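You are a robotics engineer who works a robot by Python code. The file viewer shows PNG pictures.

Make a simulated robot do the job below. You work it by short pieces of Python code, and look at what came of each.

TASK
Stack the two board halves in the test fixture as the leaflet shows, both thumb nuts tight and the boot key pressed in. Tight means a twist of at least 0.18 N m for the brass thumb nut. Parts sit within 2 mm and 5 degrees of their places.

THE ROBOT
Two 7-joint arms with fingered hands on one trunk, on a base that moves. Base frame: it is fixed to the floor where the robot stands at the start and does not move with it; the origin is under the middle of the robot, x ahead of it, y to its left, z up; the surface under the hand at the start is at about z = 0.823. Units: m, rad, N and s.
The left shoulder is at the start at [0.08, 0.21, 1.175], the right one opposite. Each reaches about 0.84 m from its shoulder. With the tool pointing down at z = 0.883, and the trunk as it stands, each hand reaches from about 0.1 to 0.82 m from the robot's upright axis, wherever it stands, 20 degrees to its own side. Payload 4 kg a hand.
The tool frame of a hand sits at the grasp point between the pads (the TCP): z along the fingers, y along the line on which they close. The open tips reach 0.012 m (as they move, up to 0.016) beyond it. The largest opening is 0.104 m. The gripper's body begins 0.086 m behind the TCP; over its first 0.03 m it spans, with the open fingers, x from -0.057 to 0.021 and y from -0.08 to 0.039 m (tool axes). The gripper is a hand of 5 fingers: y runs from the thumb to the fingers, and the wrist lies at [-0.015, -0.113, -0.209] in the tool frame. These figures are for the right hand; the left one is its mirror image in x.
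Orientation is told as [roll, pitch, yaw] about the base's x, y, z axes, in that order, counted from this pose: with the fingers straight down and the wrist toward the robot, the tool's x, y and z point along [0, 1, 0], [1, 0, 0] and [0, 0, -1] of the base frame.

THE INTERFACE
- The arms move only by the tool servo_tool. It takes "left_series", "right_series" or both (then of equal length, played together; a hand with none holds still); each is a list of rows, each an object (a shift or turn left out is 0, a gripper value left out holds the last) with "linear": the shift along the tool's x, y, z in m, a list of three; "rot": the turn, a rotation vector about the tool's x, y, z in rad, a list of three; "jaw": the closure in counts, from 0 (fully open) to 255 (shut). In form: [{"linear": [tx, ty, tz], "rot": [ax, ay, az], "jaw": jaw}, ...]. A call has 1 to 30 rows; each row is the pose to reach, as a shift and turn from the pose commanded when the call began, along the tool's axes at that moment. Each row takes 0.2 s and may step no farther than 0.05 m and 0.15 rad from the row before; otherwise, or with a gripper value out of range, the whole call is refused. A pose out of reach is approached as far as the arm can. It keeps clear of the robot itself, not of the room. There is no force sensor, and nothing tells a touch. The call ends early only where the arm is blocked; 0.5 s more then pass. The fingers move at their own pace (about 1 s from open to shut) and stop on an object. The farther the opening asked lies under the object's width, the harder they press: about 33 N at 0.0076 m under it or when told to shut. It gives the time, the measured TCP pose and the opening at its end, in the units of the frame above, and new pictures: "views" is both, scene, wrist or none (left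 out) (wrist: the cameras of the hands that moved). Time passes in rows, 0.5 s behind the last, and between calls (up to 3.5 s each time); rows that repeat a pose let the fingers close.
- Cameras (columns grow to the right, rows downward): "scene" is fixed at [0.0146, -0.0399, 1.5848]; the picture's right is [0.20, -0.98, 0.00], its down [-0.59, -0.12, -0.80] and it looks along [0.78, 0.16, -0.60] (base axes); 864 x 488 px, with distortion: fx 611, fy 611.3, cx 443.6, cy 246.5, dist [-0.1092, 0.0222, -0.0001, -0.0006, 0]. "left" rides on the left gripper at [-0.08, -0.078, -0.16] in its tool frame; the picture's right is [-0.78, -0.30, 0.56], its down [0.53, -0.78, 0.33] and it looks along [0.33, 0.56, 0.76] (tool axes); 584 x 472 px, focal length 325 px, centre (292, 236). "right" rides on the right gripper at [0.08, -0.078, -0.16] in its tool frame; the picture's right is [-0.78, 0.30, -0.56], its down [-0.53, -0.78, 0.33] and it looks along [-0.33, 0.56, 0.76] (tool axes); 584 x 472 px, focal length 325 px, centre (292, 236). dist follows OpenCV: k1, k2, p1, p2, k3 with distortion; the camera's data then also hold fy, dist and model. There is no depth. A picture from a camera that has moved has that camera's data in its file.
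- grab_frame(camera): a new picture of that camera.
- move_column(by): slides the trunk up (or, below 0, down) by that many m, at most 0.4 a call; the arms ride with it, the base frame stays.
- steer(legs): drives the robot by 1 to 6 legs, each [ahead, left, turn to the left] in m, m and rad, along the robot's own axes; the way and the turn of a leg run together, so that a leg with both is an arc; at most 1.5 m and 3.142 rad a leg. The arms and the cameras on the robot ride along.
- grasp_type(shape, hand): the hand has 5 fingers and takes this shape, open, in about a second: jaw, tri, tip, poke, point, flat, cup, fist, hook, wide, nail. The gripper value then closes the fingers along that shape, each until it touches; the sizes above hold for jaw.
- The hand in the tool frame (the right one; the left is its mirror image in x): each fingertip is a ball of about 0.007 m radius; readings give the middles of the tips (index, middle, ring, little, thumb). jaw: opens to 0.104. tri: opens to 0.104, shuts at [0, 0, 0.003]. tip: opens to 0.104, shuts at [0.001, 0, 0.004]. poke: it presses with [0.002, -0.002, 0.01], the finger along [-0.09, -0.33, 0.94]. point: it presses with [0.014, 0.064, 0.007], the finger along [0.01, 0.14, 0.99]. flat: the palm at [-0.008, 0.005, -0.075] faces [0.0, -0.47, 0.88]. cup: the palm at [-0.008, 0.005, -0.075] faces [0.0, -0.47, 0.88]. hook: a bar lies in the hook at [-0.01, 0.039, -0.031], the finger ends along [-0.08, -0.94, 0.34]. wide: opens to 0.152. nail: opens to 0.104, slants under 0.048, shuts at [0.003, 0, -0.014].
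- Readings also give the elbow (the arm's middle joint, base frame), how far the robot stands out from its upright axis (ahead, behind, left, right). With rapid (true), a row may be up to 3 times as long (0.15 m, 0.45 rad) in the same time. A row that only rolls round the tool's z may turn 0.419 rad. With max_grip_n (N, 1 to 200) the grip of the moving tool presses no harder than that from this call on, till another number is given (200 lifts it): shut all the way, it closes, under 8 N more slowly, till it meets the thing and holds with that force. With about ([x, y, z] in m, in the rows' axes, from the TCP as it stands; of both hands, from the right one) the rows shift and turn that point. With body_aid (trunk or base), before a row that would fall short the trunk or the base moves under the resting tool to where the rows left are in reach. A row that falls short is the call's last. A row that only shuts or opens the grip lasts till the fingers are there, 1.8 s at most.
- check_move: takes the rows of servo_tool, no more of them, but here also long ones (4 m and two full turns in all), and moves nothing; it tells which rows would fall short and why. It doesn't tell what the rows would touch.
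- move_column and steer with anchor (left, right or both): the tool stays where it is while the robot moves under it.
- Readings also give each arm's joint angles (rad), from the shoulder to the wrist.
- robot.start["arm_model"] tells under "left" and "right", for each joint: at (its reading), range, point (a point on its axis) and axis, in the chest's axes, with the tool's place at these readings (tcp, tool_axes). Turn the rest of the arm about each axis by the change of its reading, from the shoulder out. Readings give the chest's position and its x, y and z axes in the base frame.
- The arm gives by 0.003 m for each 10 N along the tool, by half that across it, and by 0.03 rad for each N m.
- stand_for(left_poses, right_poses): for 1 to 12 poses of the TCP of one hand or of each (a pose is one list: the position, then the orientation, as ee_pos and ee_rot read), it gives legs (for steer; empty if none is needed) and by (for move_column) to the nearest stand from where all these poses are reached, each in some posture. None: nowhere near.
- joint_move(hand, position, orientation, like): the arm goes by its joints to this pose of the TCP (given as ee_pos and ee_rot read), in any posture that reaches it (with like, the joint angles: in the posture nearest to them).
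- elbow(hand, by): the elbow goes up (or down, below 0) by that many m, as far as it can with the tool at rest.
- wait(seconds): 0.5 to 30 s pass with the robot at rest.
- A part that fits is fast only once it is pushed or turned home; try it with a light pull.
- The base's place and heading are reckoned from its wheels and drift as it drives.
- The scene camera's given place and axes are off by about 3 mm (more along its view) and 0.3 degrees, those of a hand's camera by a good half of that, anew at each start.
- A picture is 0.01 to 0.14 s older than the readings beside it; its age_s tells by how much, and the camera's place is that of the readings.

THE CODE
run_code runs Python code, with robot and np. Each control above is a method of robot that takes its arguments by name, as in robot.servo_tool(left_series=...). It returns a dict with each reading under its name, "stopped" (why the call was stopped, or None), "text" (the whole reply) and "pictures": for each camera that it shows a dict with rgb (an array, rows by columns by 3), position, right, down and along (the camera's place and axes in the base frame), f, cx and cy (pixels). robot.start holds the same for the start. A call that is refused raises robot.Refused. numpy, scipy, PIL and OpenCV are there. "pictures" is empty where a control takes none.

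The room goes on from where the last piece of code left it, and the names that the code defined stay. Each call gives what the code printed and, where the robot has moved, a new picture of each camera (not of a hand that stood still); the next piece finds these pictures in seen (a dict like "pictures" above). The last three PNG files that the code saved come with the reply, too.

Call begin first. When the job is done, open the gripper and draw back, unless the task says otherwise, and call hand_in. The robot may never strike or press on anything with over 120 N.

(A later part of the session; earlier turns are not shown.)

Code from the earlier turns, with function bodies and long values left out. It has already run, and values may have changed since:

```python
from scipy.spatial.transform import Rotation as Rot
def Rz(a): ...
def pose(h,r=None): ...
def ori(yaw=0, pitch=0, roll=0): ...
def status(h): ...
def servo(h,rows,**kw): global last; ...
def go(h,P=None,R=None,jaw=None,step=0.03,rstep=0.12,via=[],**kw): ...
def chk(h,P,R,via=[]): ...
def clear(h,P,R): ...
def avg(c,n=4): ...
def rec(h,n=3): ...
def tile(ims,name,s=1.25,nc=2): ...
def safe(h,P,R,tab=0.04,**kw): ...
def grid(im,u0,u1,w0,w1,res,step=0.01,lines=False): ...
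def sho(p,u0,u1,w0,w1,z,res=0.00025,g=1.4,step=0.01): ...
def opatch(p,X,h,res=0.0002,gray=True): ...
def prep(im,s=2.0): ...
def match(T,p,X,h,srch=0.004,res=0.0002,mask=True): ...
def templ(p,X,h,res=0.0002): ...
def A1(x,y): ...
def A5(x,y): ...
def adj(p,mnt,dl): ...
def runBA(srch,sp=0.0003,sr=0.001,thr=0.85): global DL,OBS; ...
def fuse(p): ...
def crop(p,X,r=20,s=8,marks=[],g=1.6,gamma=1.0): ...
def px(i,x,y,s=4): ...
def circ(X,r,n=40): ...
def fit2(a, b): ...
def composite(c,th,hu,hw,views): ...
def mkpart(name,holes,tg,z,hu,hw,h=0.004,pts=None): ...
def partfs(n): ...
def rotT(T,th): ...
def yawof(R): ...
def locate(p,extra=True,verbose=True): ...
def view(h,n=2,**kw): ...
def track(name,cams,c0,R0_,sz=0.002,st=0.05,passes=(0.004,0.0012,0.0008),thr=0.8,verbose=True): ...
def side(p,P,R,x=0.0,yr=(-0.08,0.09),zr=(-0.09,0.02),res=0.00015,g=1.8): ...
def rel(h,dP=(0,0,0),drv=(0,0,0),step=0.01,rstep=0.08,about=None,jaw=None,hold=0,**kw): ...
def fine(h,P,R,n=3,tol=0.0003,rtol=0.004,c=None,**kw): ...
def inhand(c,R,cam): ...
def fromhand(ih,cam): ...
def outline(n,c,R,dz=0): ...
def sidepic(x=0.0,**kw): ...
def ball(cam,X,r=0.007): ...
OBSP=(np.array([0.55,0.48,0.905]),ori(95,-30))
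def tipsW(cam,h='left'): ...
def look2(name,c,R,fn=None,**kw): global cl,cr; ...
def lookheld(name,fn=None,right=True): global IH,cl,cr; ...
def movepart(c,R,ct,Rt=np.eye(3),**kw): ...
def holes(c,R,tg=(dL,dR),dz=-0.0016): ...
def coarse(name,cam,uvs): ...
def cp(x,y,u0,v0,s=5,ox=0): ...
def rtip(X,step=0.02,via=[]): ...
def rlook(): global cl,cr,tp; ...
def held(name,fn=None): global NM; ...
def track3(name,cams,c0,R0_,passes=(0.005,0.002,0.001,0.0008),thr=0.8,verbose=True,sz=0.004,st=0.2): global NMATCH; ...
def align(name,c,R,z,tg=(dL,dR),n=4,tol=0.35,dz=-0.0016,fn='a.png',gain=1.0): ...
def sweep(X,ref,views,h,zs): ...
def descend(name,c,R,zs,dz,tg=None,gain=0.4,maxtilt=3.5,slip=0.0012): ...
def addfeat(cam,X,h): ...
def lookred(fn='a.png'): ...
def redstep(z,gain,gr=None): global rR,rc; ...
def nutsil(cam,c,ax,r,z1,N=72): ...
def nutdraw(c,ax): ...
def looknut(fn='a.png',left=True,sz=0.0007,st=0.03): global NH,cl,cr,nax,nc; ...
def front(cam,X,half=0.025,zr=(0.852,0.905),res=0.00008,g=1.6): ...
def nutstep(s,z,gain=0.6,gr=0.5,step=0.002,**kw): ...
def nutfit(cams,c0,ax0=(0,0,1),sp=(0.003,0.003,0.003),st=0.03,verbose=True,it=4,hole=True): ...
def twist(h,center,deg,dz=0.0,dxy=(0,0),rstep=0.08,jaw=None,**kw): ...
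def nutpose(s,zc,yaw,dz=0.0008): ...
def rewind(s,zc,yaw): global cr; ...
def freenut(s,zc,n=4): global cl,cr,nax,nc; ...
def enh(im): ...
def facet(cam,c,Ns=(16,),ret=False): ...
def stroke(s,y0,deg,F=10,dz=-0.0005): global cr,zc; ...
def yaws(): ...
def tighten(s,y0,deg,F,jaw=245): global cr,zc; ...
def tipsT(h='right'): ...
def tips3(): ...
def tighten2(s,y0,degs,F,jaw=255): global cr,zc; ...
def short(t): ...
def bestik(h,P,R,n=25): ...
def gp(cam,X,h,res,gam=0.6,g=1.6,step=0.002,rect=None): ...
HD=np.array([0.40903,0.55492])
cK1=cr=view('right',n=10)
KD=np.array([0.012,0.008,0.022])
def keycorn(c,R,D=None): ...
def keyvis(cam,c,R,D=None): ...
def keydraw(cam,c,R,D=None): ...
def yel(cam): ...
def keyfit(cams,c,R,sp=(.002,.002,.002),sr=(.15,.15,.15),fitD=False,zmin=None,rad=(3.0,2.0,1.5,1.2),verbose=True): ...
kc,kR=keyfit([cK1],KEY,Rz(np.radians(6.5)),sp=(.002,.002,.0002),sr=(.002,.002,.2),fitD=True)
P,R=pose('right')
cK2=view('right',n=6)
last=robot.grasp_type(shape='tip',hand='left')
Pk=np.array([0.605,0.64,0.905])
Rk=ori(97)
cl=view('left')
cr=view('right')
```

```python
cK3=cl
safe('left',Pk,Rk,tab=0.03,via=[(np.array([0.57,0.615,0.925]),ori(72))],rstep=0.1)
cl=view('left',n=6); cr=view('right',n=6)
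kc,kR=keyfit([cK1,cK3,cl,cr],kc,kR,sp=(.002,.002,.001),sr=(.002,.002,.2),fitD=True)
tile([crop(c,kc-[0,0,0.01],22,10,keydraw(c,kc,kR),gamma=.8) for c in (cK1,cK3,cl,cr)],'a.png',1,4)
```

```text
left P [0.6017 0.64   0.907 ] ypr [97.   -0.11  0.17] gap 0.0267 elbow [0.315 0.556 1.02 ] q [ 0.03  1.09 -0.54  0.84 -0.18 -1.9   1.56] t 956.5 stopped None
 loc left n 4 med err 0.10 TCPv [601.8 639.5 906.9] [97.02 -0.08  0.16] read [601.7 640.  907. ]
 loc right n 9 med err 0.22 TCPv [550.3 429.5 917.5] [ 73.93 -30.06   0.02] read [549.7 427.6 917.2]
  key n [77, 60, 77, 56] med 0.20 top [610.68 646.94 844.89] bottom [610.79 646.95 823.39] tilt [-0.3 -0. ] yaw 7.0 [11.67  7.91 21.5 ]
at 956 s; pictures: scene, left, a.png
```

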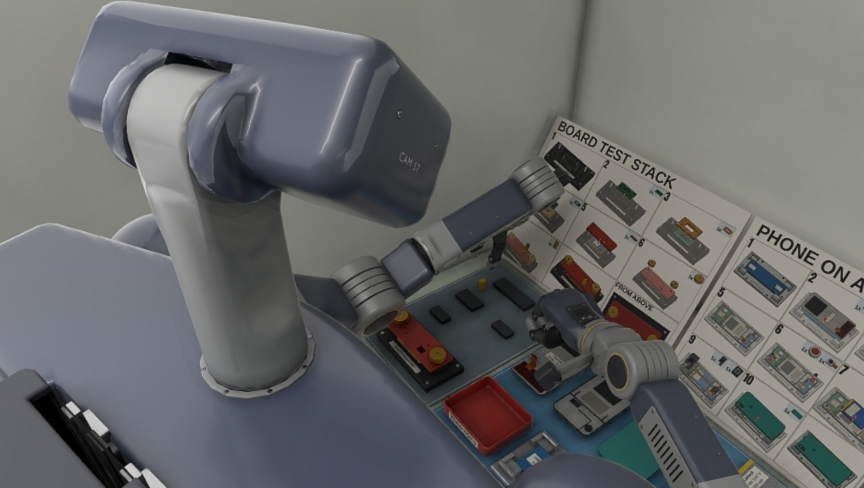

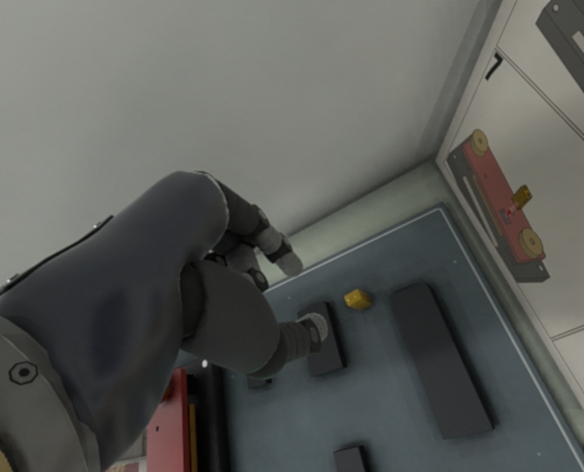

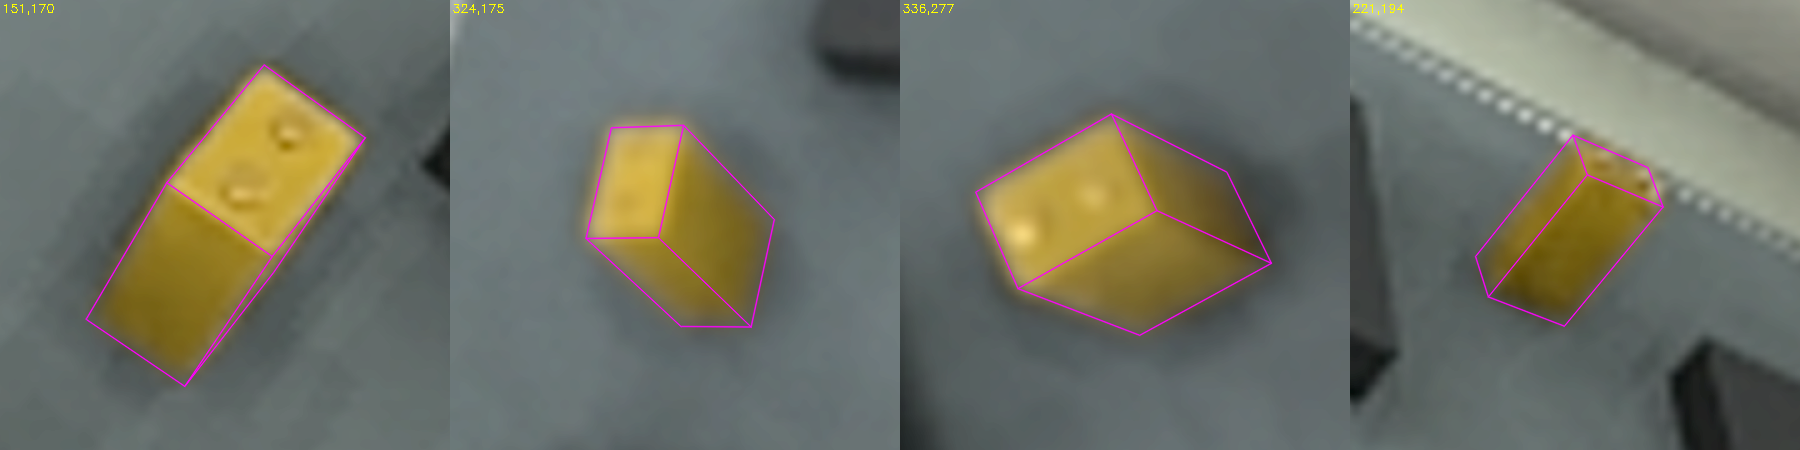

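```python
Rk=ori(97.0)
rel('left',kc+[0,0,0.025]-cl['Pv'],Rot.from_matrix(Rk@cl['Rv'].T).as_rotvec(),step=0.015)
T=[]
for j in (235,212):
    servo('left',[{'jaw':j}]*3,max_grip_n=6); print(j,last['left_finger_gap'],np.round(np.array(last['left_fingertips'])[[0,4]]*1000,1).tolist())
    cl=view('left',n=4); cr=view('right',n=4,verbose=False)
    tp=tipsW(cl)[[0,2]]/1000
    T+=[crop(cl,cl['Pv']-[0,0,0.005],45,6,[t for t in tp],gamma=.8),crop(cr,cl['Pv']-[0,0,0.015],30,9,[t for t in tp],gamma=.8)]
tile(T,'a.png',1,2); status('left')
```

```text
235 0.007 [[-1.5, 10.5, 4.3], [-0.5, -10.8, 2.9]]
 loc left n 2 med err 0.08 TCPv [610.7 646.3 870.2] [96.95  0.22 -0.05] read [610.9 646.4 869.8]
212 0.017 [[0.4, 15.7, 3.6], [-0.2, -16.0, 3.3]]
 loc left n 2 med err 0.06 TCPv [610.7 646.3 870.1] [96.95  0.22 -0.02] read [610.9 646.4 869.8]
left P [0.6109 0.6464 0.8698] ypr [96.95  0.23  0.  ] gap 0.017 elbow [0.312 0.55  1.014] q [ 0.02  1.07 -0.53  0.74 -0.19 -1.78  1.6 ] t 960.3 stopped None
at 960 s; pictures: scene, left, a.png
```

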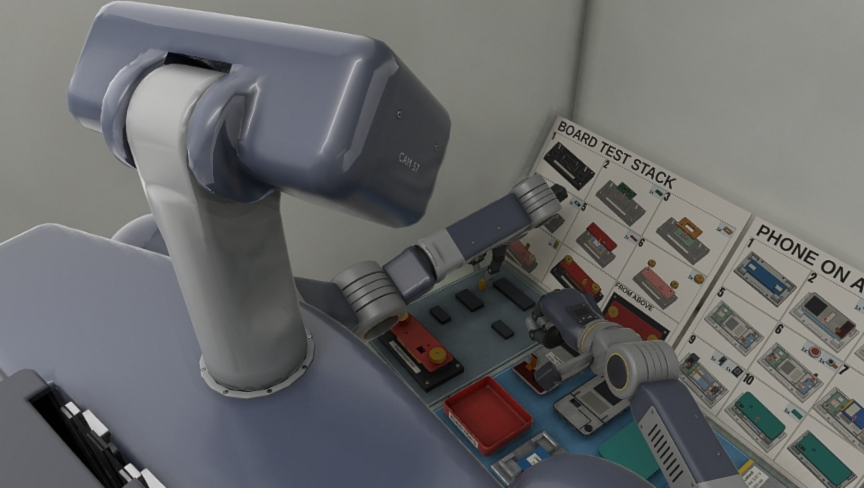

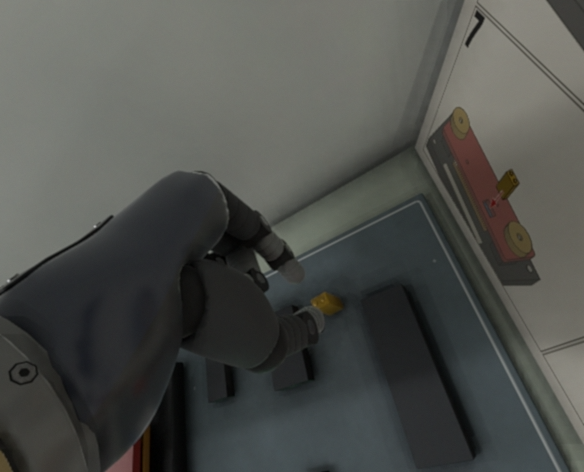

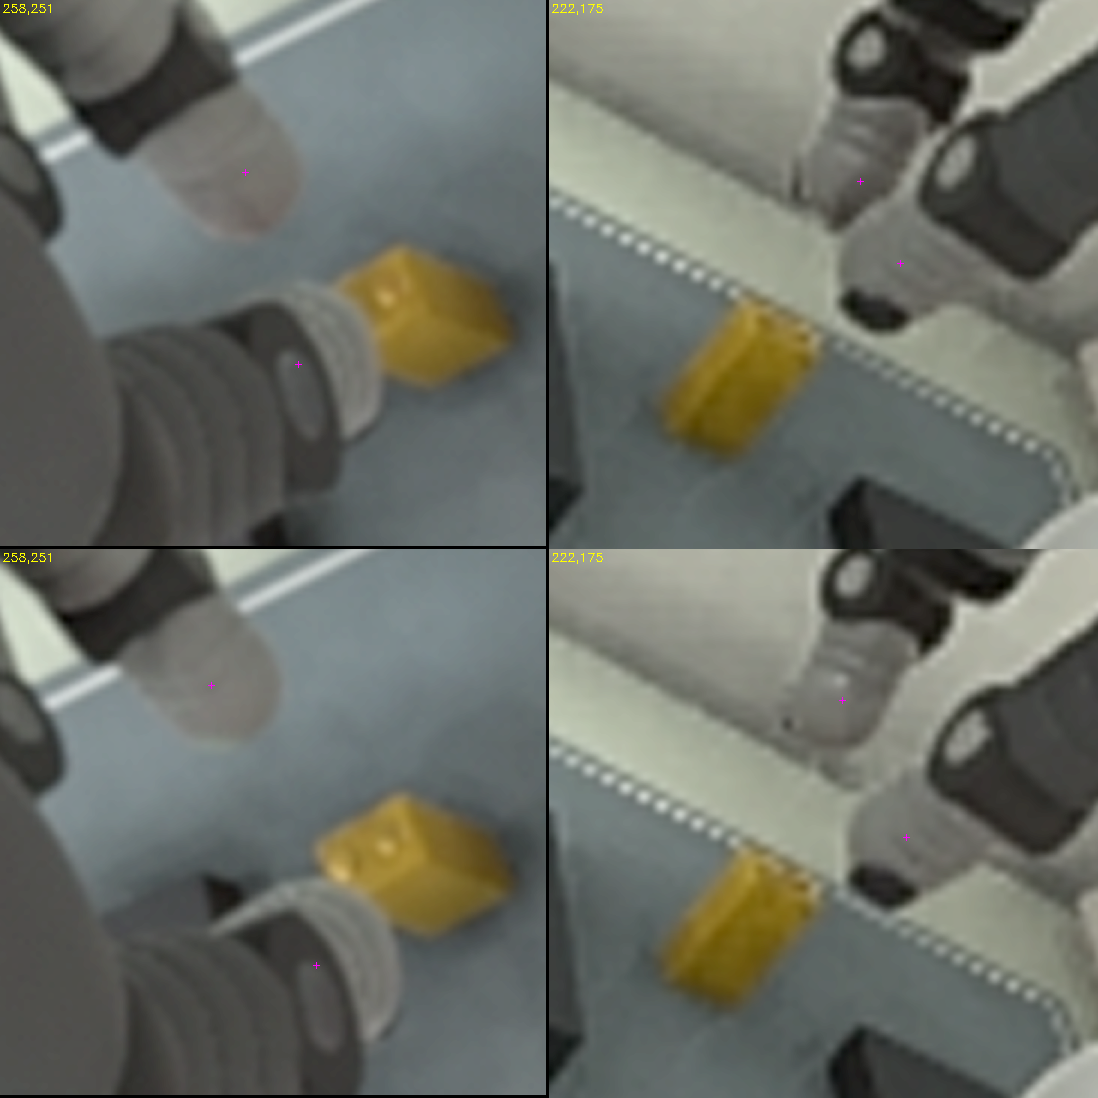

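```python
def lookkey0(fn='a.png'):
    global cl,cr,k1
    cl=view('left',n=4); cr=view('right',n=4,verbose=False)
    k1,R1=keyfit([cl],kc,kR,sp=(.002,.002,.0001),sr=(.002,.002,.01))
    print('   key top in hand',np.round(cl['Rv'].T@(k1-cl['Pv'])*1000,2),np.round(np.array(last['left_fingertips'])[[0,4]]*1000,1).tolist(),last['left_finger_gap'])
    tp=tipsW(cl)[[0,2]]/1000
    tile([crop(cl,k1-[0,0,0.005],35,8,[t for t in tp]+keydraw(cl,k1,R1),gamma=.8),crop(cr,k1-[0,0,0.005],28,10,[t for t in tp]+keydraw(cr,kc,kR),gamma=.8)],fn,1,2)
lookkey0()
tgt=lambda z: np.r_[k1[:2]+[-0.0005,0.0001],z]
rel('left',tgt(0.856)-cl['Pv'],np.zeros(3),step=0.007); lookkey0()
rel('left',tgt(0.8445)-cl['Pv'],Rot.from_matrix(Rk@cl['Rv'].T).as_rotvec()*0.6,step=0.005); lookkey0()
```

```text
loc left n 1 med err 0.04 TCPv [610.7 646.5 869.7] [96.96  0.22 -0.05] read [610.9 646.4 869.8]
  key n [71] med 0.20 top [610.84 646.76 844.81] bottom [610.94 646.93 822.82] tilt [-0.3 -0.5] yaw 6.7 
   key top in hand [-0.15  0.35 24.84] [[0.4, 15.7, 3.6], [-0.2, -16.0, 3.3]] 0.017
 loc left n 2 med err 0.08 TCPv [610.7 648.6 856.8] [97.02  0.24  0.01] read [611.1 648.4 855.7]
  key n [56] med 0.20 top [610.64 646.57 844.84] bottom [610.74 646.63 822.84] tilt [-0.2 -0.2] yaw 6.8 
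   key top in hand [ 0.35 -2.   12.02] [[0.4, 15.7, 3.6], [-0.2, -16.0, 3.3]] 0.017
 loc left n 1 med err 0.06 TCPv [611.5 645.8 841.8] [96.95 -0.01 -0.3 ] read [611.  646.8 842.2]
  key n [78] med 0.20 top [611.   647.31 844.19] bottom [611.04 647.38 822.19] tilt [-0.1 -0.2] yaw 6.2 
   key top in hand [ 0.3   1.54 -2.34] [[0.4, 15.7, 3.6], [-0.2, -16.0, 3.3]] 0.017
at 962 s; pictures: scene, left, a.png
```

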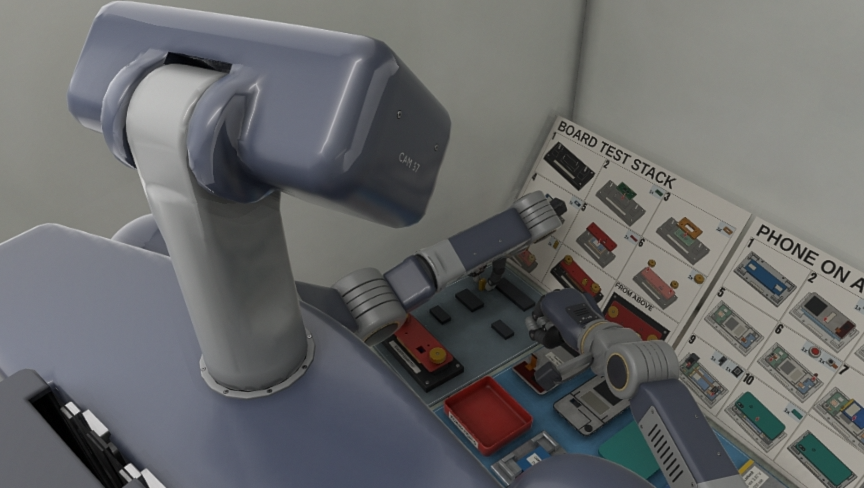

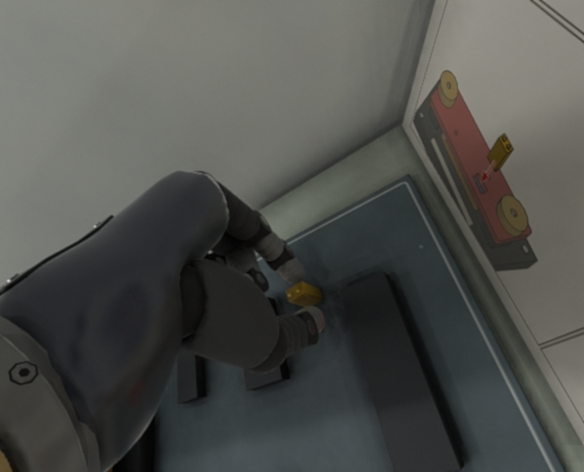

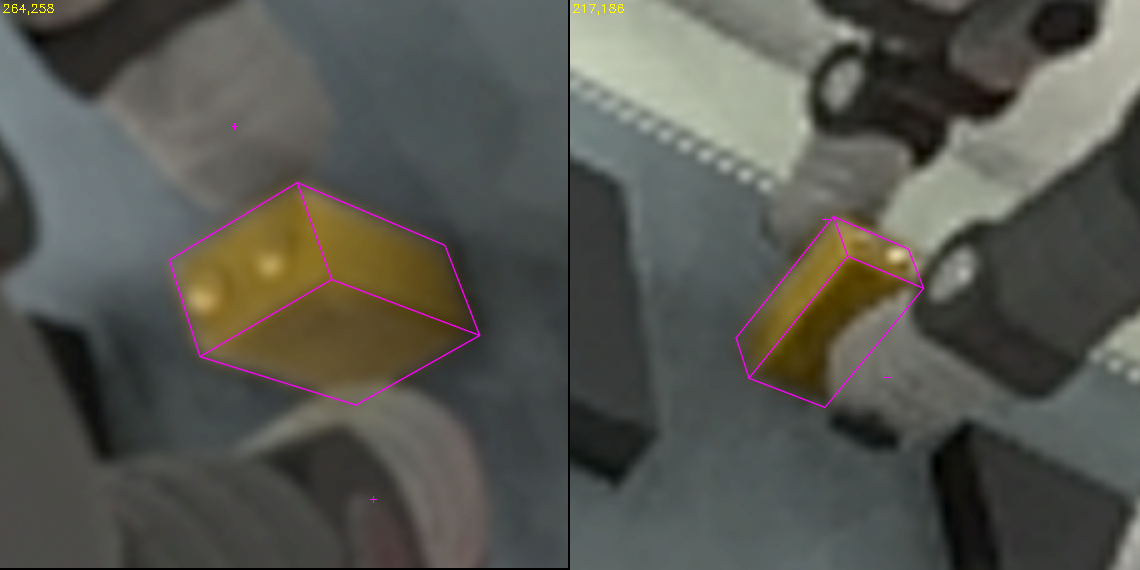

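```python
want=np.array([-0.0005,-0.00015,-0.0006])
def kin(): return cl['Rv'].T@(k1-cl['Pv'])
rel('left',cl['Rv']@(kin()-want)*0.8,np.zeros(3),step=0.002); lookkey0()
```

```text
loc left n 2 med err 0.18 TCPv [610.3 646.9 845.2] [96.98 -0.04 -0.25] read [609.2 648.2 843.5]
  key n [75] med 0.20 top [610.63 646.74 844.79] bottom [610.73 646.78 822.79] tilt [-0.2 -0.1] yaw 7.0 
   key top in hand [-0.28 -0.21  0.44] [[0.4, 15.7, 3.6], [-0.2, -16.0, 3.3]] 0.017
at 963 s; pictures: scene, a.png
```

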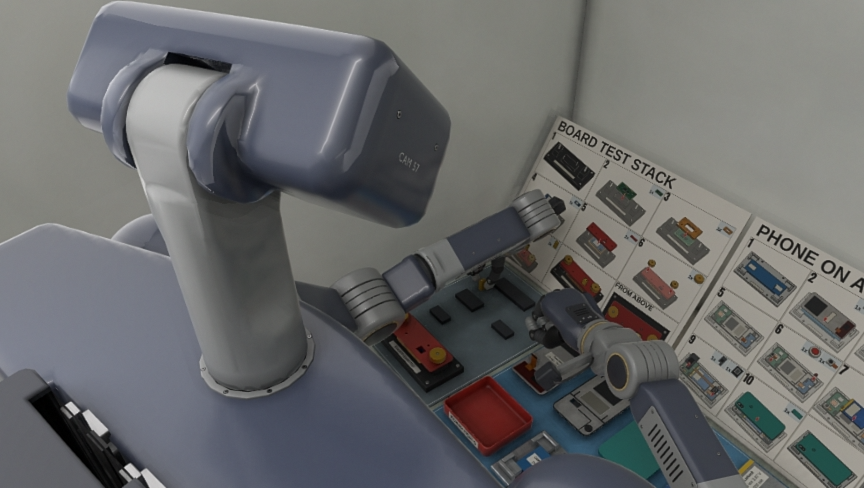

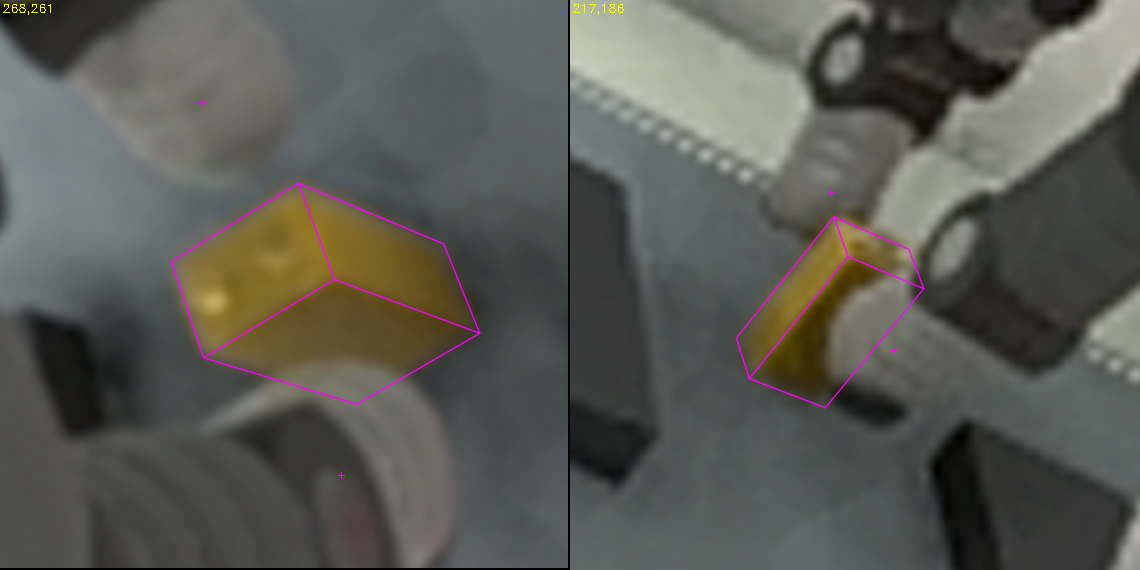

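```python
rel('left',np.array([0,0,-0.0012]),np.zeros(3),step=0.002); lookkey0()
servo('left',[{'jaw':223}]*3,max_grip_n=6); lookkey0()
```

```text
loc left n 2 med err 0.06 TCPv [610.1 646.6 844.4] [96.98 -0.09 -0.28] read [609.9 646.5 843.6]
  key n [76] med 0.19 top [610.62 646.64 844.79] bottom [610.72 646.67 822.79] tilt [-0.3 -0.1] yaw 6.7 
   key top in hand [-0.57 -0.02 -0.38] [[0.4, 15.7, 3.6], [-0.2, -16.0, 3.3]] 0.017
 loc left n 2 med err 0.07 TCPv [610.1 646.6 844.5] [96.98 -0.09 -0.29] read [609.9 646.6 843.7]
  key n [69] med 0.17 top [610.7  646.57 844.81] bottom [610.78 646.59 822.81] tilt [-0.2 -0. ] yaw 7.4 
   key top in hand [-0.58 -0.06 -0.31] [[-0.8, 12.4, 3.8], [0.3, -15.8, 3.8]] 0.0136
at 965 s; pictures: scene, left, a.png
```

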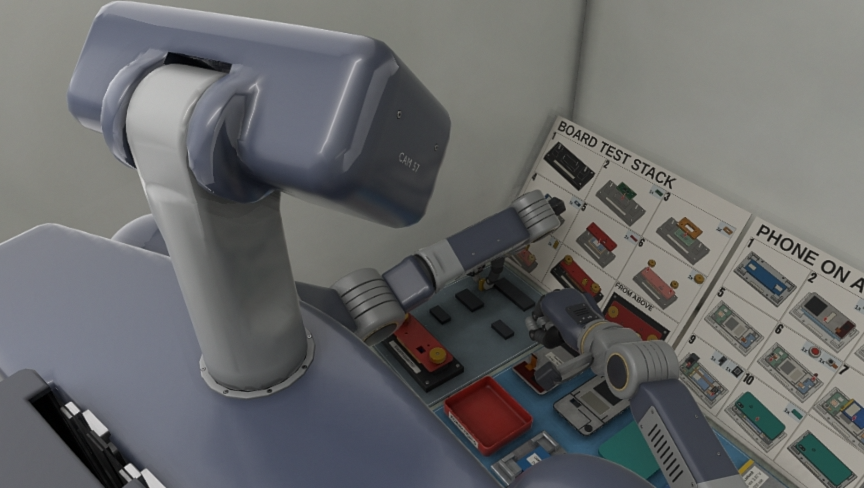

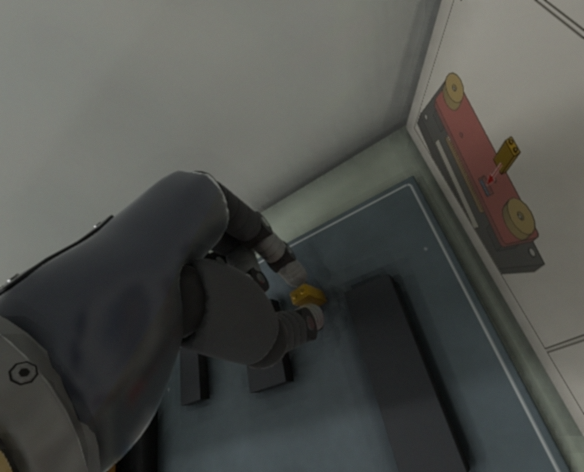

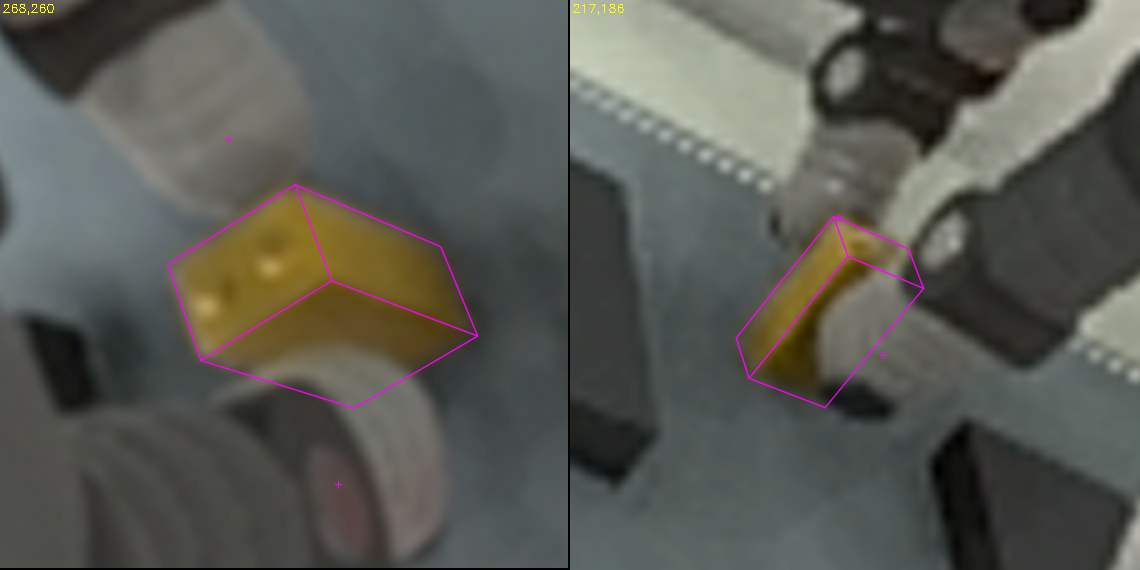

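```python
servo('left',[{'jaw':255}]*5,max_grip_n=6)
KH=(cl['Rv'].T@(k1-cl['Pv']),cl['Rv'].T@kR)
def lookkey(fn='a.png',right=True,sp=(.002,.002,.001),sr=(.1,.1,.1),zmin=None,marks=[],rr=28):
    global cl,cr,kc,kR,KH,kb
    cl=view('left',n=4); cams=[cl]
    if right: cr=view('right',n=4,verbose=False);cams.append(cr)
    kc,kR=keyfit(cams,cl['Pv']+cl['Rv']@KH[0],cl['Rv']@KH[1],sp=sp,sr=sr,zmin=zmin);kb=kc-kR[:,2]*KD[2]
    KH=(cl['Rv'].T@(kc-cl['Pv']),cl['Rv'].T@kR)
    print('   in hand',np.round(KH[0]*1000,2),'axis',np.round(np.degrees(KH[1][:2,2]),1),'yaw %.1f'%np.degrees(KH[1][1,0]),np.round(np.array(last['left_fingertips'])[[0,4]]*1000,1).tolist(),last['left_finger_gap'])
    if fn: tile([crop(cl,kc-[0,0,0.008],35,8,keydraw(cl,kc,kR)+marks,gamma=.8)]+([crop(cr,kc-[0,0,0.008],rr,int(280/rr),keydraw(cr,kc,kR)+marks,gamma=.8)] if right else []),fn,1,2)
lookkey()
```

```text
loc left n 2 med err 0.06 TCPv [610.1 646.6 844.4] [96.98 -0.09 -0.29] read [609.9 646.5 843.6]
  key n [57, 25] med 0.19 top [610.43 647.69 845.96] bottom [610.63 647.11 823.97] tilt [-0.5  1.5] yaw 2.8 
   in hand [-0.51  1.07 -1.56] axis [0.1 1.6] yaw -4.1 [[-1.9, 8.4, 5.1], [0.4, -9.0, 3.4]] 0.0011
at 966 s; pictures: scene, left, a.png
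```

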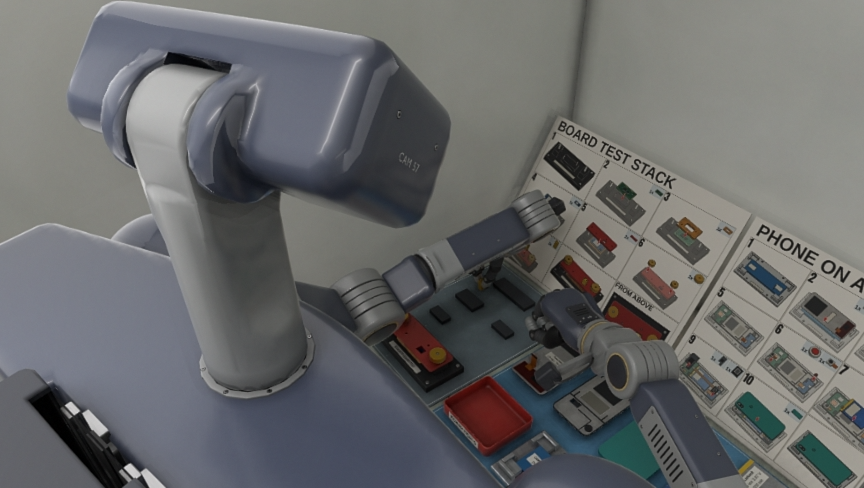

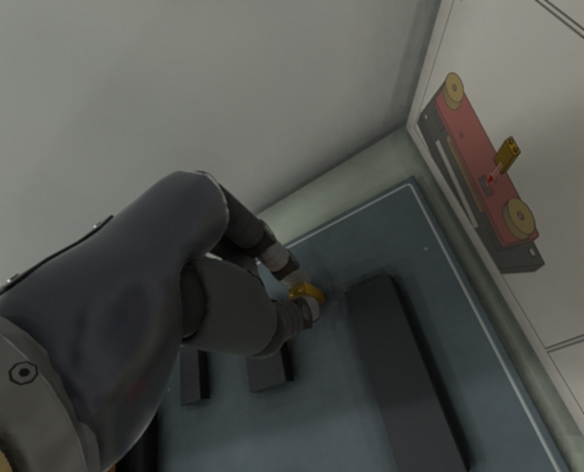

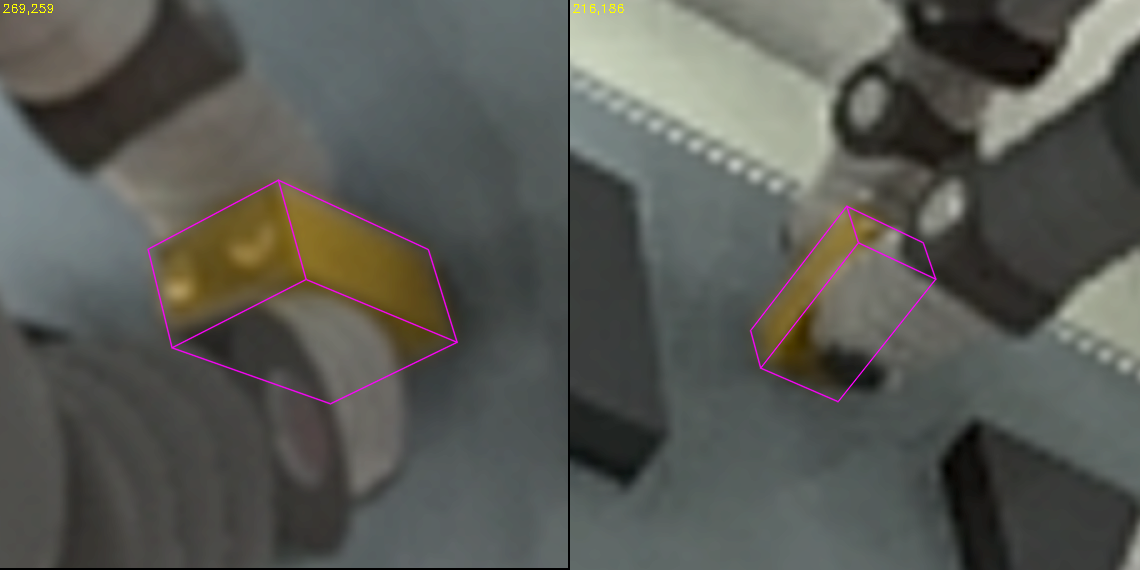

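```python
rel('left',np.array([0,0,0.012]),np.zeros(3),step=0.004); lookkey('b.png')
rel('left',np.array([-0.005,-0.005,0.04]),np.zeros(3),step=0.01); lookkey()
```

```text
loc left n 2 med err 0.13 TCPv [609.4 647.6 855.7] [97.   -0.07 -0.3 ] read [608.9 649.2 854.6]
  key n [70, 32] med 0.14 top [610.15 648.63 857.87] bottom [610.26 647.85 835.88] tilt [-0.3  2. ] yaw 6.8 
   in hand [-0.91  0.98 -2.14] axis [-0.3  2.1] yaw -0.2 [[-1.9, 8.4, 5.1], [0.4, -9.0, 3.4]] 0.0013
 loc left n 3 med err 0.17 TCPv [605.3 642.8 896. ] [97.02 -0.05 -0.31] read [604.7 644.1 895.8]
  key n [75, 39] med 0.17 top [606.1  643.81 898.19] bottom [606.22 643.11 876.2 ] tilt [-0.3  1.8] yaw 7.3 
   in hand [-0.92  0.89 -2.2 ] axis [-0.2  1.9] yaw 0.3 [[-1.9, 8.4, 5.1], [0.4, -9.0, 3.4]] 0.0013
at 968 s; pictures: scene, left, b.png, a.png
```

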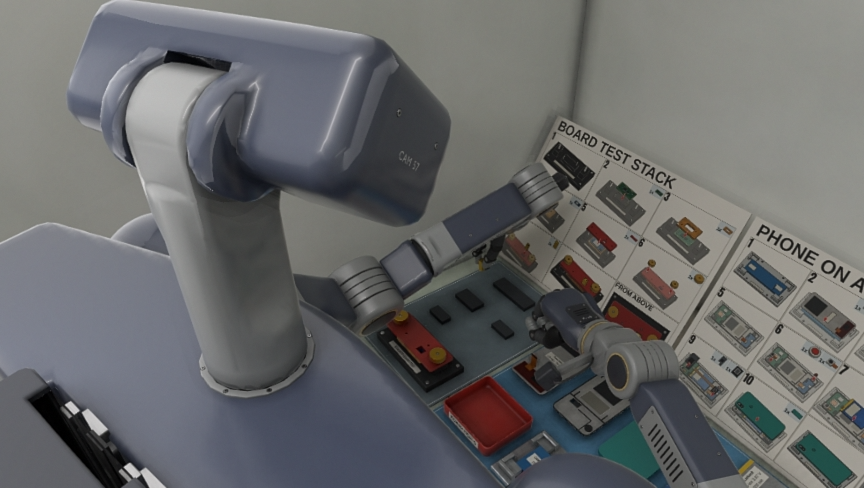

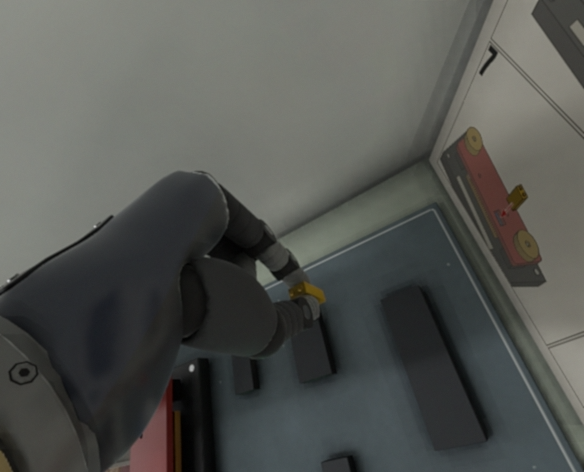

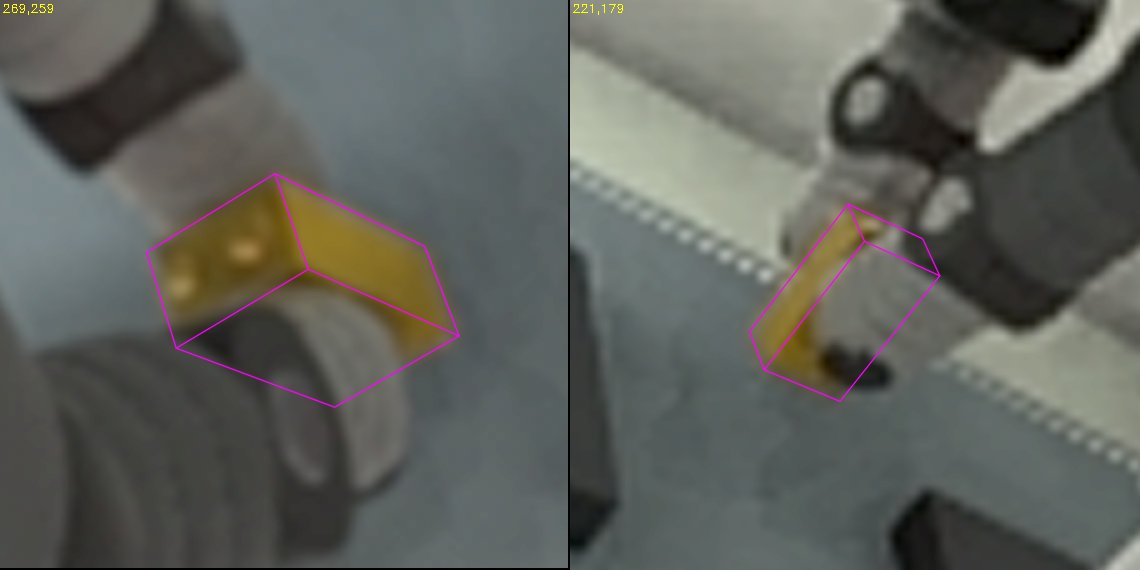

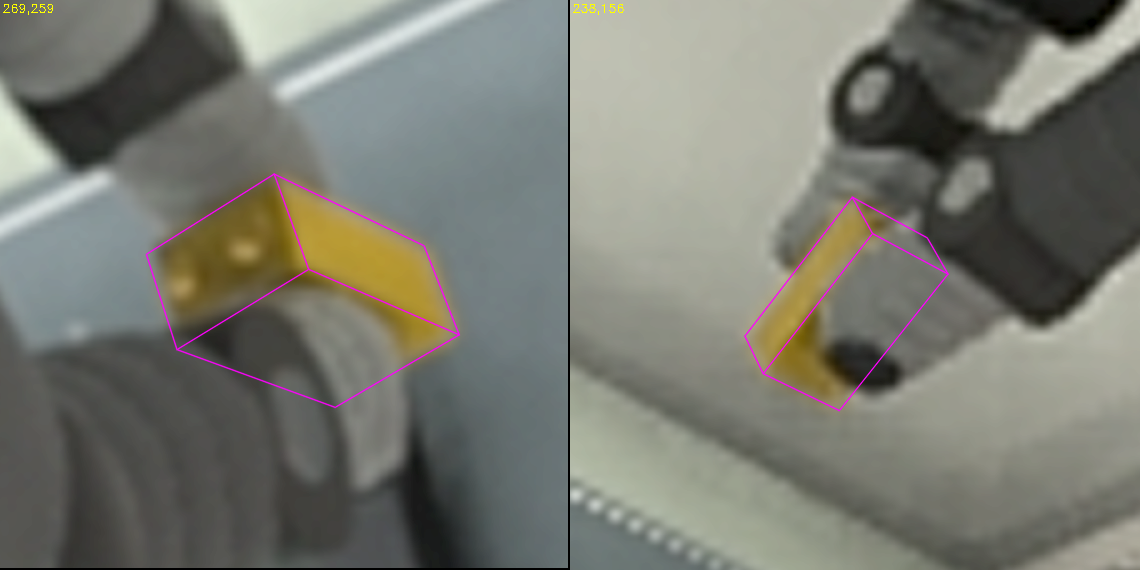

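```python
safe('left',np.array([0.50,0.585,0.925]),ori(45),tab=0.03,via=[(np.array([0.57,0.62,0.915]),ori(75))],step=0.02,rstep=0.09)
lookkey(right=False)
safe('left',np.r_[HD,0.915],ori(0.3),tab=0.03,via=[(np.array([0.45,0.57,0.925]),ori(20))],step=0.02,rstep=0.09)
lookkey(right=False)
```

```text
left P [0.4989 0.5831 0.9246] ypr [45.15  0.11  0.23] gap 0.0013 elbow [0.198 0.59  0.934] q [ 0.43  0.68 -0.76  1.81 -0.   -1.86  0.8 ] t 970.9 stopped None
 loc left n 8 med err 0.14 TCPv [499.4 584.3 924. ] [45.08  0.12  0.21] read [498.9 583.1 924.6]
  key n [80] med 0.16 top [500.91 587.4  921.78] bottom [500.28 586.2  899.82] tilt [1.6 3.1] yaw -47.2 
   in hand [1.11 3.27 2.22] axis [1.3 3.3] yaw -2.3 [[-1.9, 8.4, 5.1], [0.4, -9.0, 3.4]] 0.0013
left P [0.4108 0.5565 0.914 ] ypr [-0.23 -0.06 -0.06] gap 0.0004 elbow [0.103 0.558 0.892] q [ 0.85  0.39 -0.79  2.14  0.47 -1.74 -0.07] t 973.3 stopped None
 loc left n 13 med err 0.19 TCPv [410.9 555.7 913.7] [-0.18  0.   -0.17] read [410.8 556.5 914. ]
  key n [71] med 0.10 top [414.01 556.7  911.21] bottom [413.1  555.74 889.25] tilt [2.4 2.5] yaw -86.9 
   in hand [1.02 3.1  2.48] axis [2.4 2.4] yaw 3.3 [[-1.9, 8.4, 5.1], [-1.5, -9.3, 2.5]] 0.0004
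at 973 s; pictures: scene, left, a.png
```

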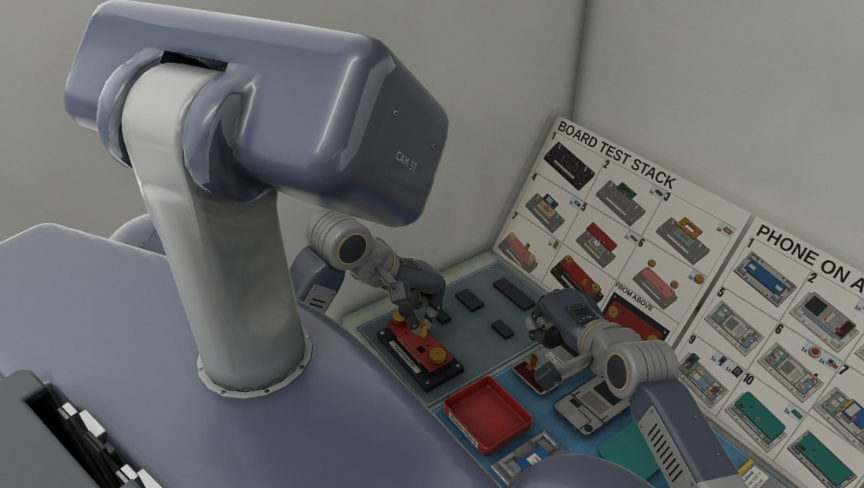

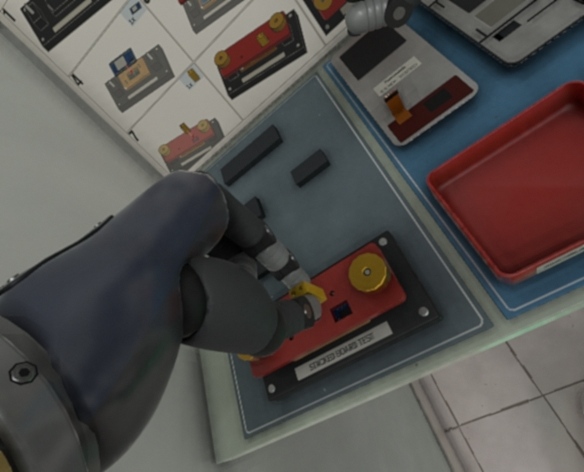

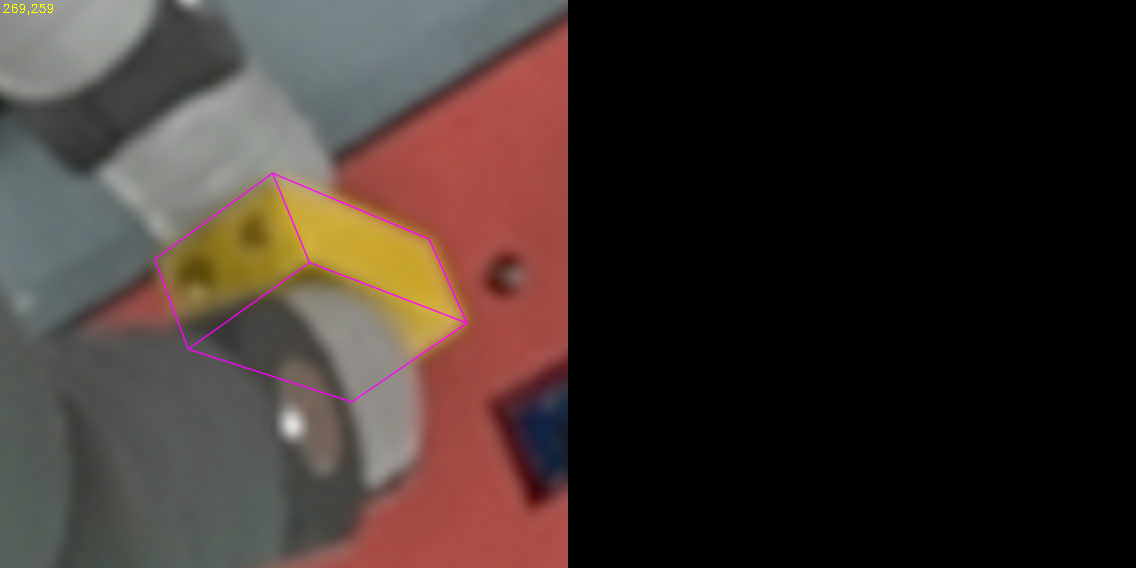

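```python
Po=np.array([0.565,0.56,0.905]);Ro=ori(112,-30)
print(clear('right',Po,Ro),short(chk('right',Po,Ro,via=[(np.array([0.57,0.49,0.925]),ori(95,-30))])))
safe('right',Po,Ro,tab=0.01,via=[(np.array([0.57,0.49,0.925]),ori(95,-30))])
KH=(np.array([-0.0009,0.0009,-0.0022]),KH[1])
WM=[np.array([[HD[0]+a*0.0055,HD[1]+b*0.0075,0.8603] for a,b in ((1,1),(1,-1),(-1,-1),(-1,1),(1,1))])]
lookkey(marks=WM,rr=40)
```

```text
{'leaf': 0.039, 'wall': 0.096, 'table': 0.036} OK
right P [0.5653 0.5628 0.9055] ypr [112.07 -29.97   0.06] gap 0.0 elbow [0.455 0.155 1.052] q [-0.11  1.19 -1.02  0.46  2.1  -1.14 -1.52] t 975.2 stopped None
 loc left n 15 med err 0.19 TCPv [411.3 556.4 913.9] [-0.11  0.01 -0.18] read [410.4 555.8 913. ]
  key n [69, 110] med 0.22 top [411.54 555.54 916.71] bottom [412.38 554.61 894.75] tilt [-2.2  2.4] yaw -96.4 
   in hand [-0.82  0.28 -2.77] axis [ 2.2 -2.2] yaw -6.2 [[-1.7, 9.1, 4.0], [0.0, -8.4, 2.9]] 0.0047
at 975 s; pictures: scene, right, left, a.png
```

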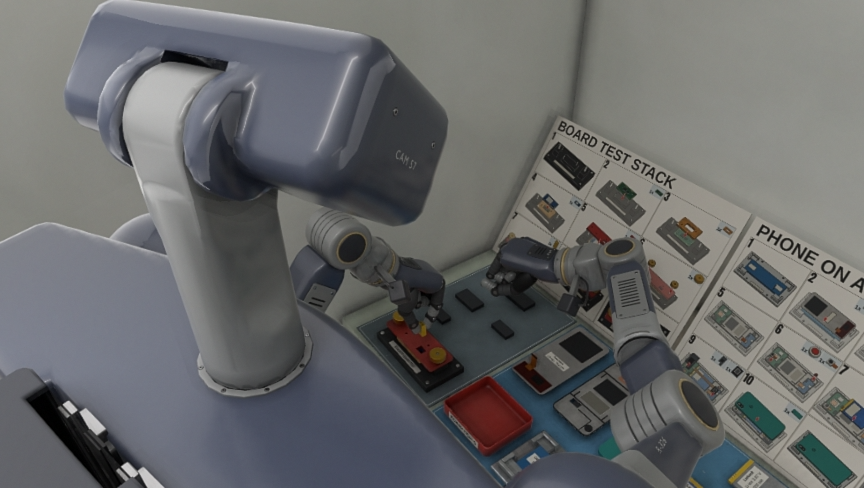

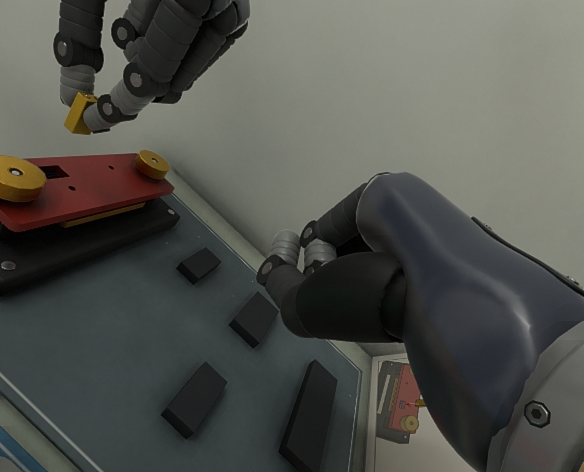

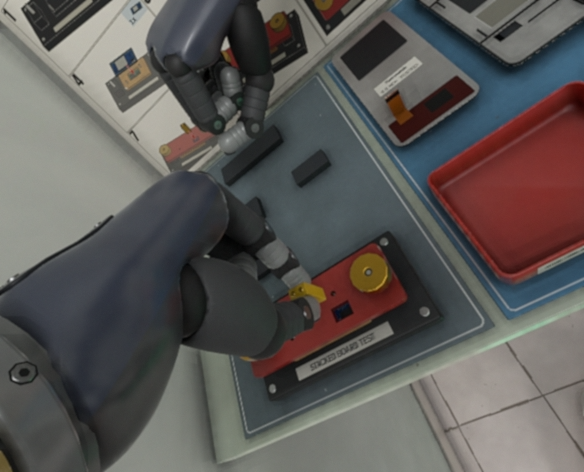

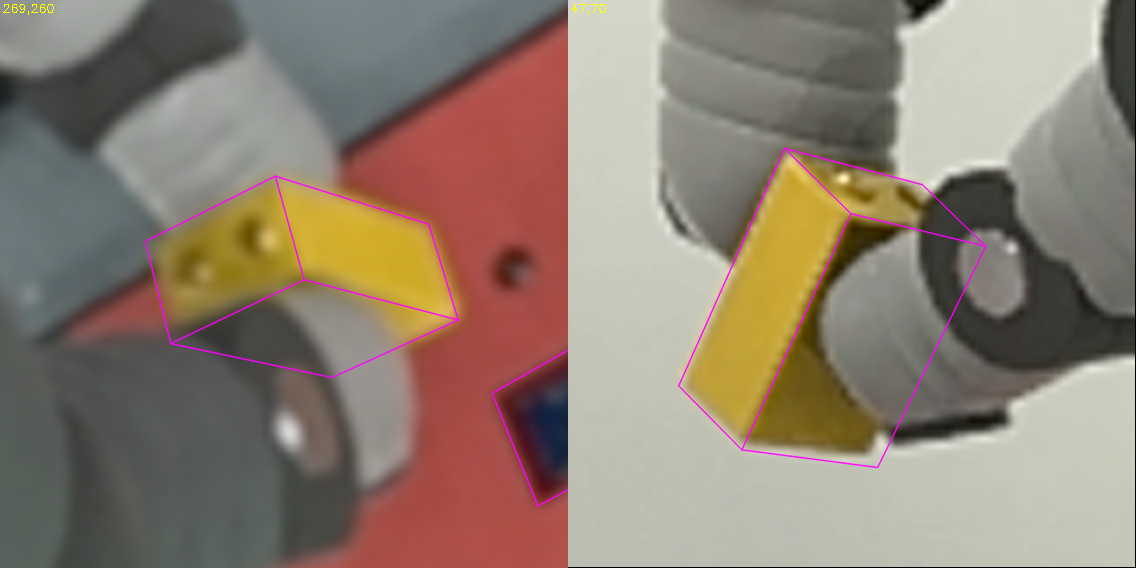

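```python
k2,R2=keyfit([cl,cr],kc,kR,sp=(.003,.003,.003),sr=(.3,.3,.3),rad=(4,3,2,1.5,1.2))
k3,R3=keyfit([cl,cr],kc,Rz(np.radians(-10))@kR,sp=(.003,.003,.003),sr=(.3,.3,.3),rad=(4,3,2,1.5,1.2))
k4,R4=keyfit([cr],k3,R3,sp=(.001,.001,.001),sr=(.3,.3,.3),rad=(3,2,1.5,1.2))
tile([crop(cl,kc-[0,0,0.008],25,11,keydraw(cl,k3,R3),gamma=.8),crop(cr,kc-[0,0,0.008],25,11,keydraw(cr,k3,R3),gamma=.8),crop(cr,kc-[0,0,0.008],25,11,keydraw(cr,k4,R4),gamma=.8),crop(cr,np.r_[HD,0.86],25,11,WM,gamma=.8)],'a.png',1,2)
cr2=view('right',n=1); print(cr['Pv'],cr2['Pv'])
```

```text
key n [69, 111] med 0.22 top [411.54 555.53 916.73] bottom [412.37 554.62 894.77] tilt [-2.2  2.4] yaw -96.4 
  key n [69, 111] med 0.22 top [411.55 555.53 916.73] bottom [412.37 554.63 894.76] tilt [-2.1  2.3] yaw -96.4 
  key n [118] med 0.12 top [408.21 559.36 914.37] bottom [408.5  558.69 892.39] tilt [-0.8  1.7] yaw -96.0 
 loc right n 9 med err 0.14 TCPv [565.3 563.6 905. ] [111.96 -29.96   0.19] read [565.3 562.8 905.5]
[0.5653 0.5636 0.905 ] [0.5653 0.5636 0.905 ]
at 975 s; pictures: a.png
```

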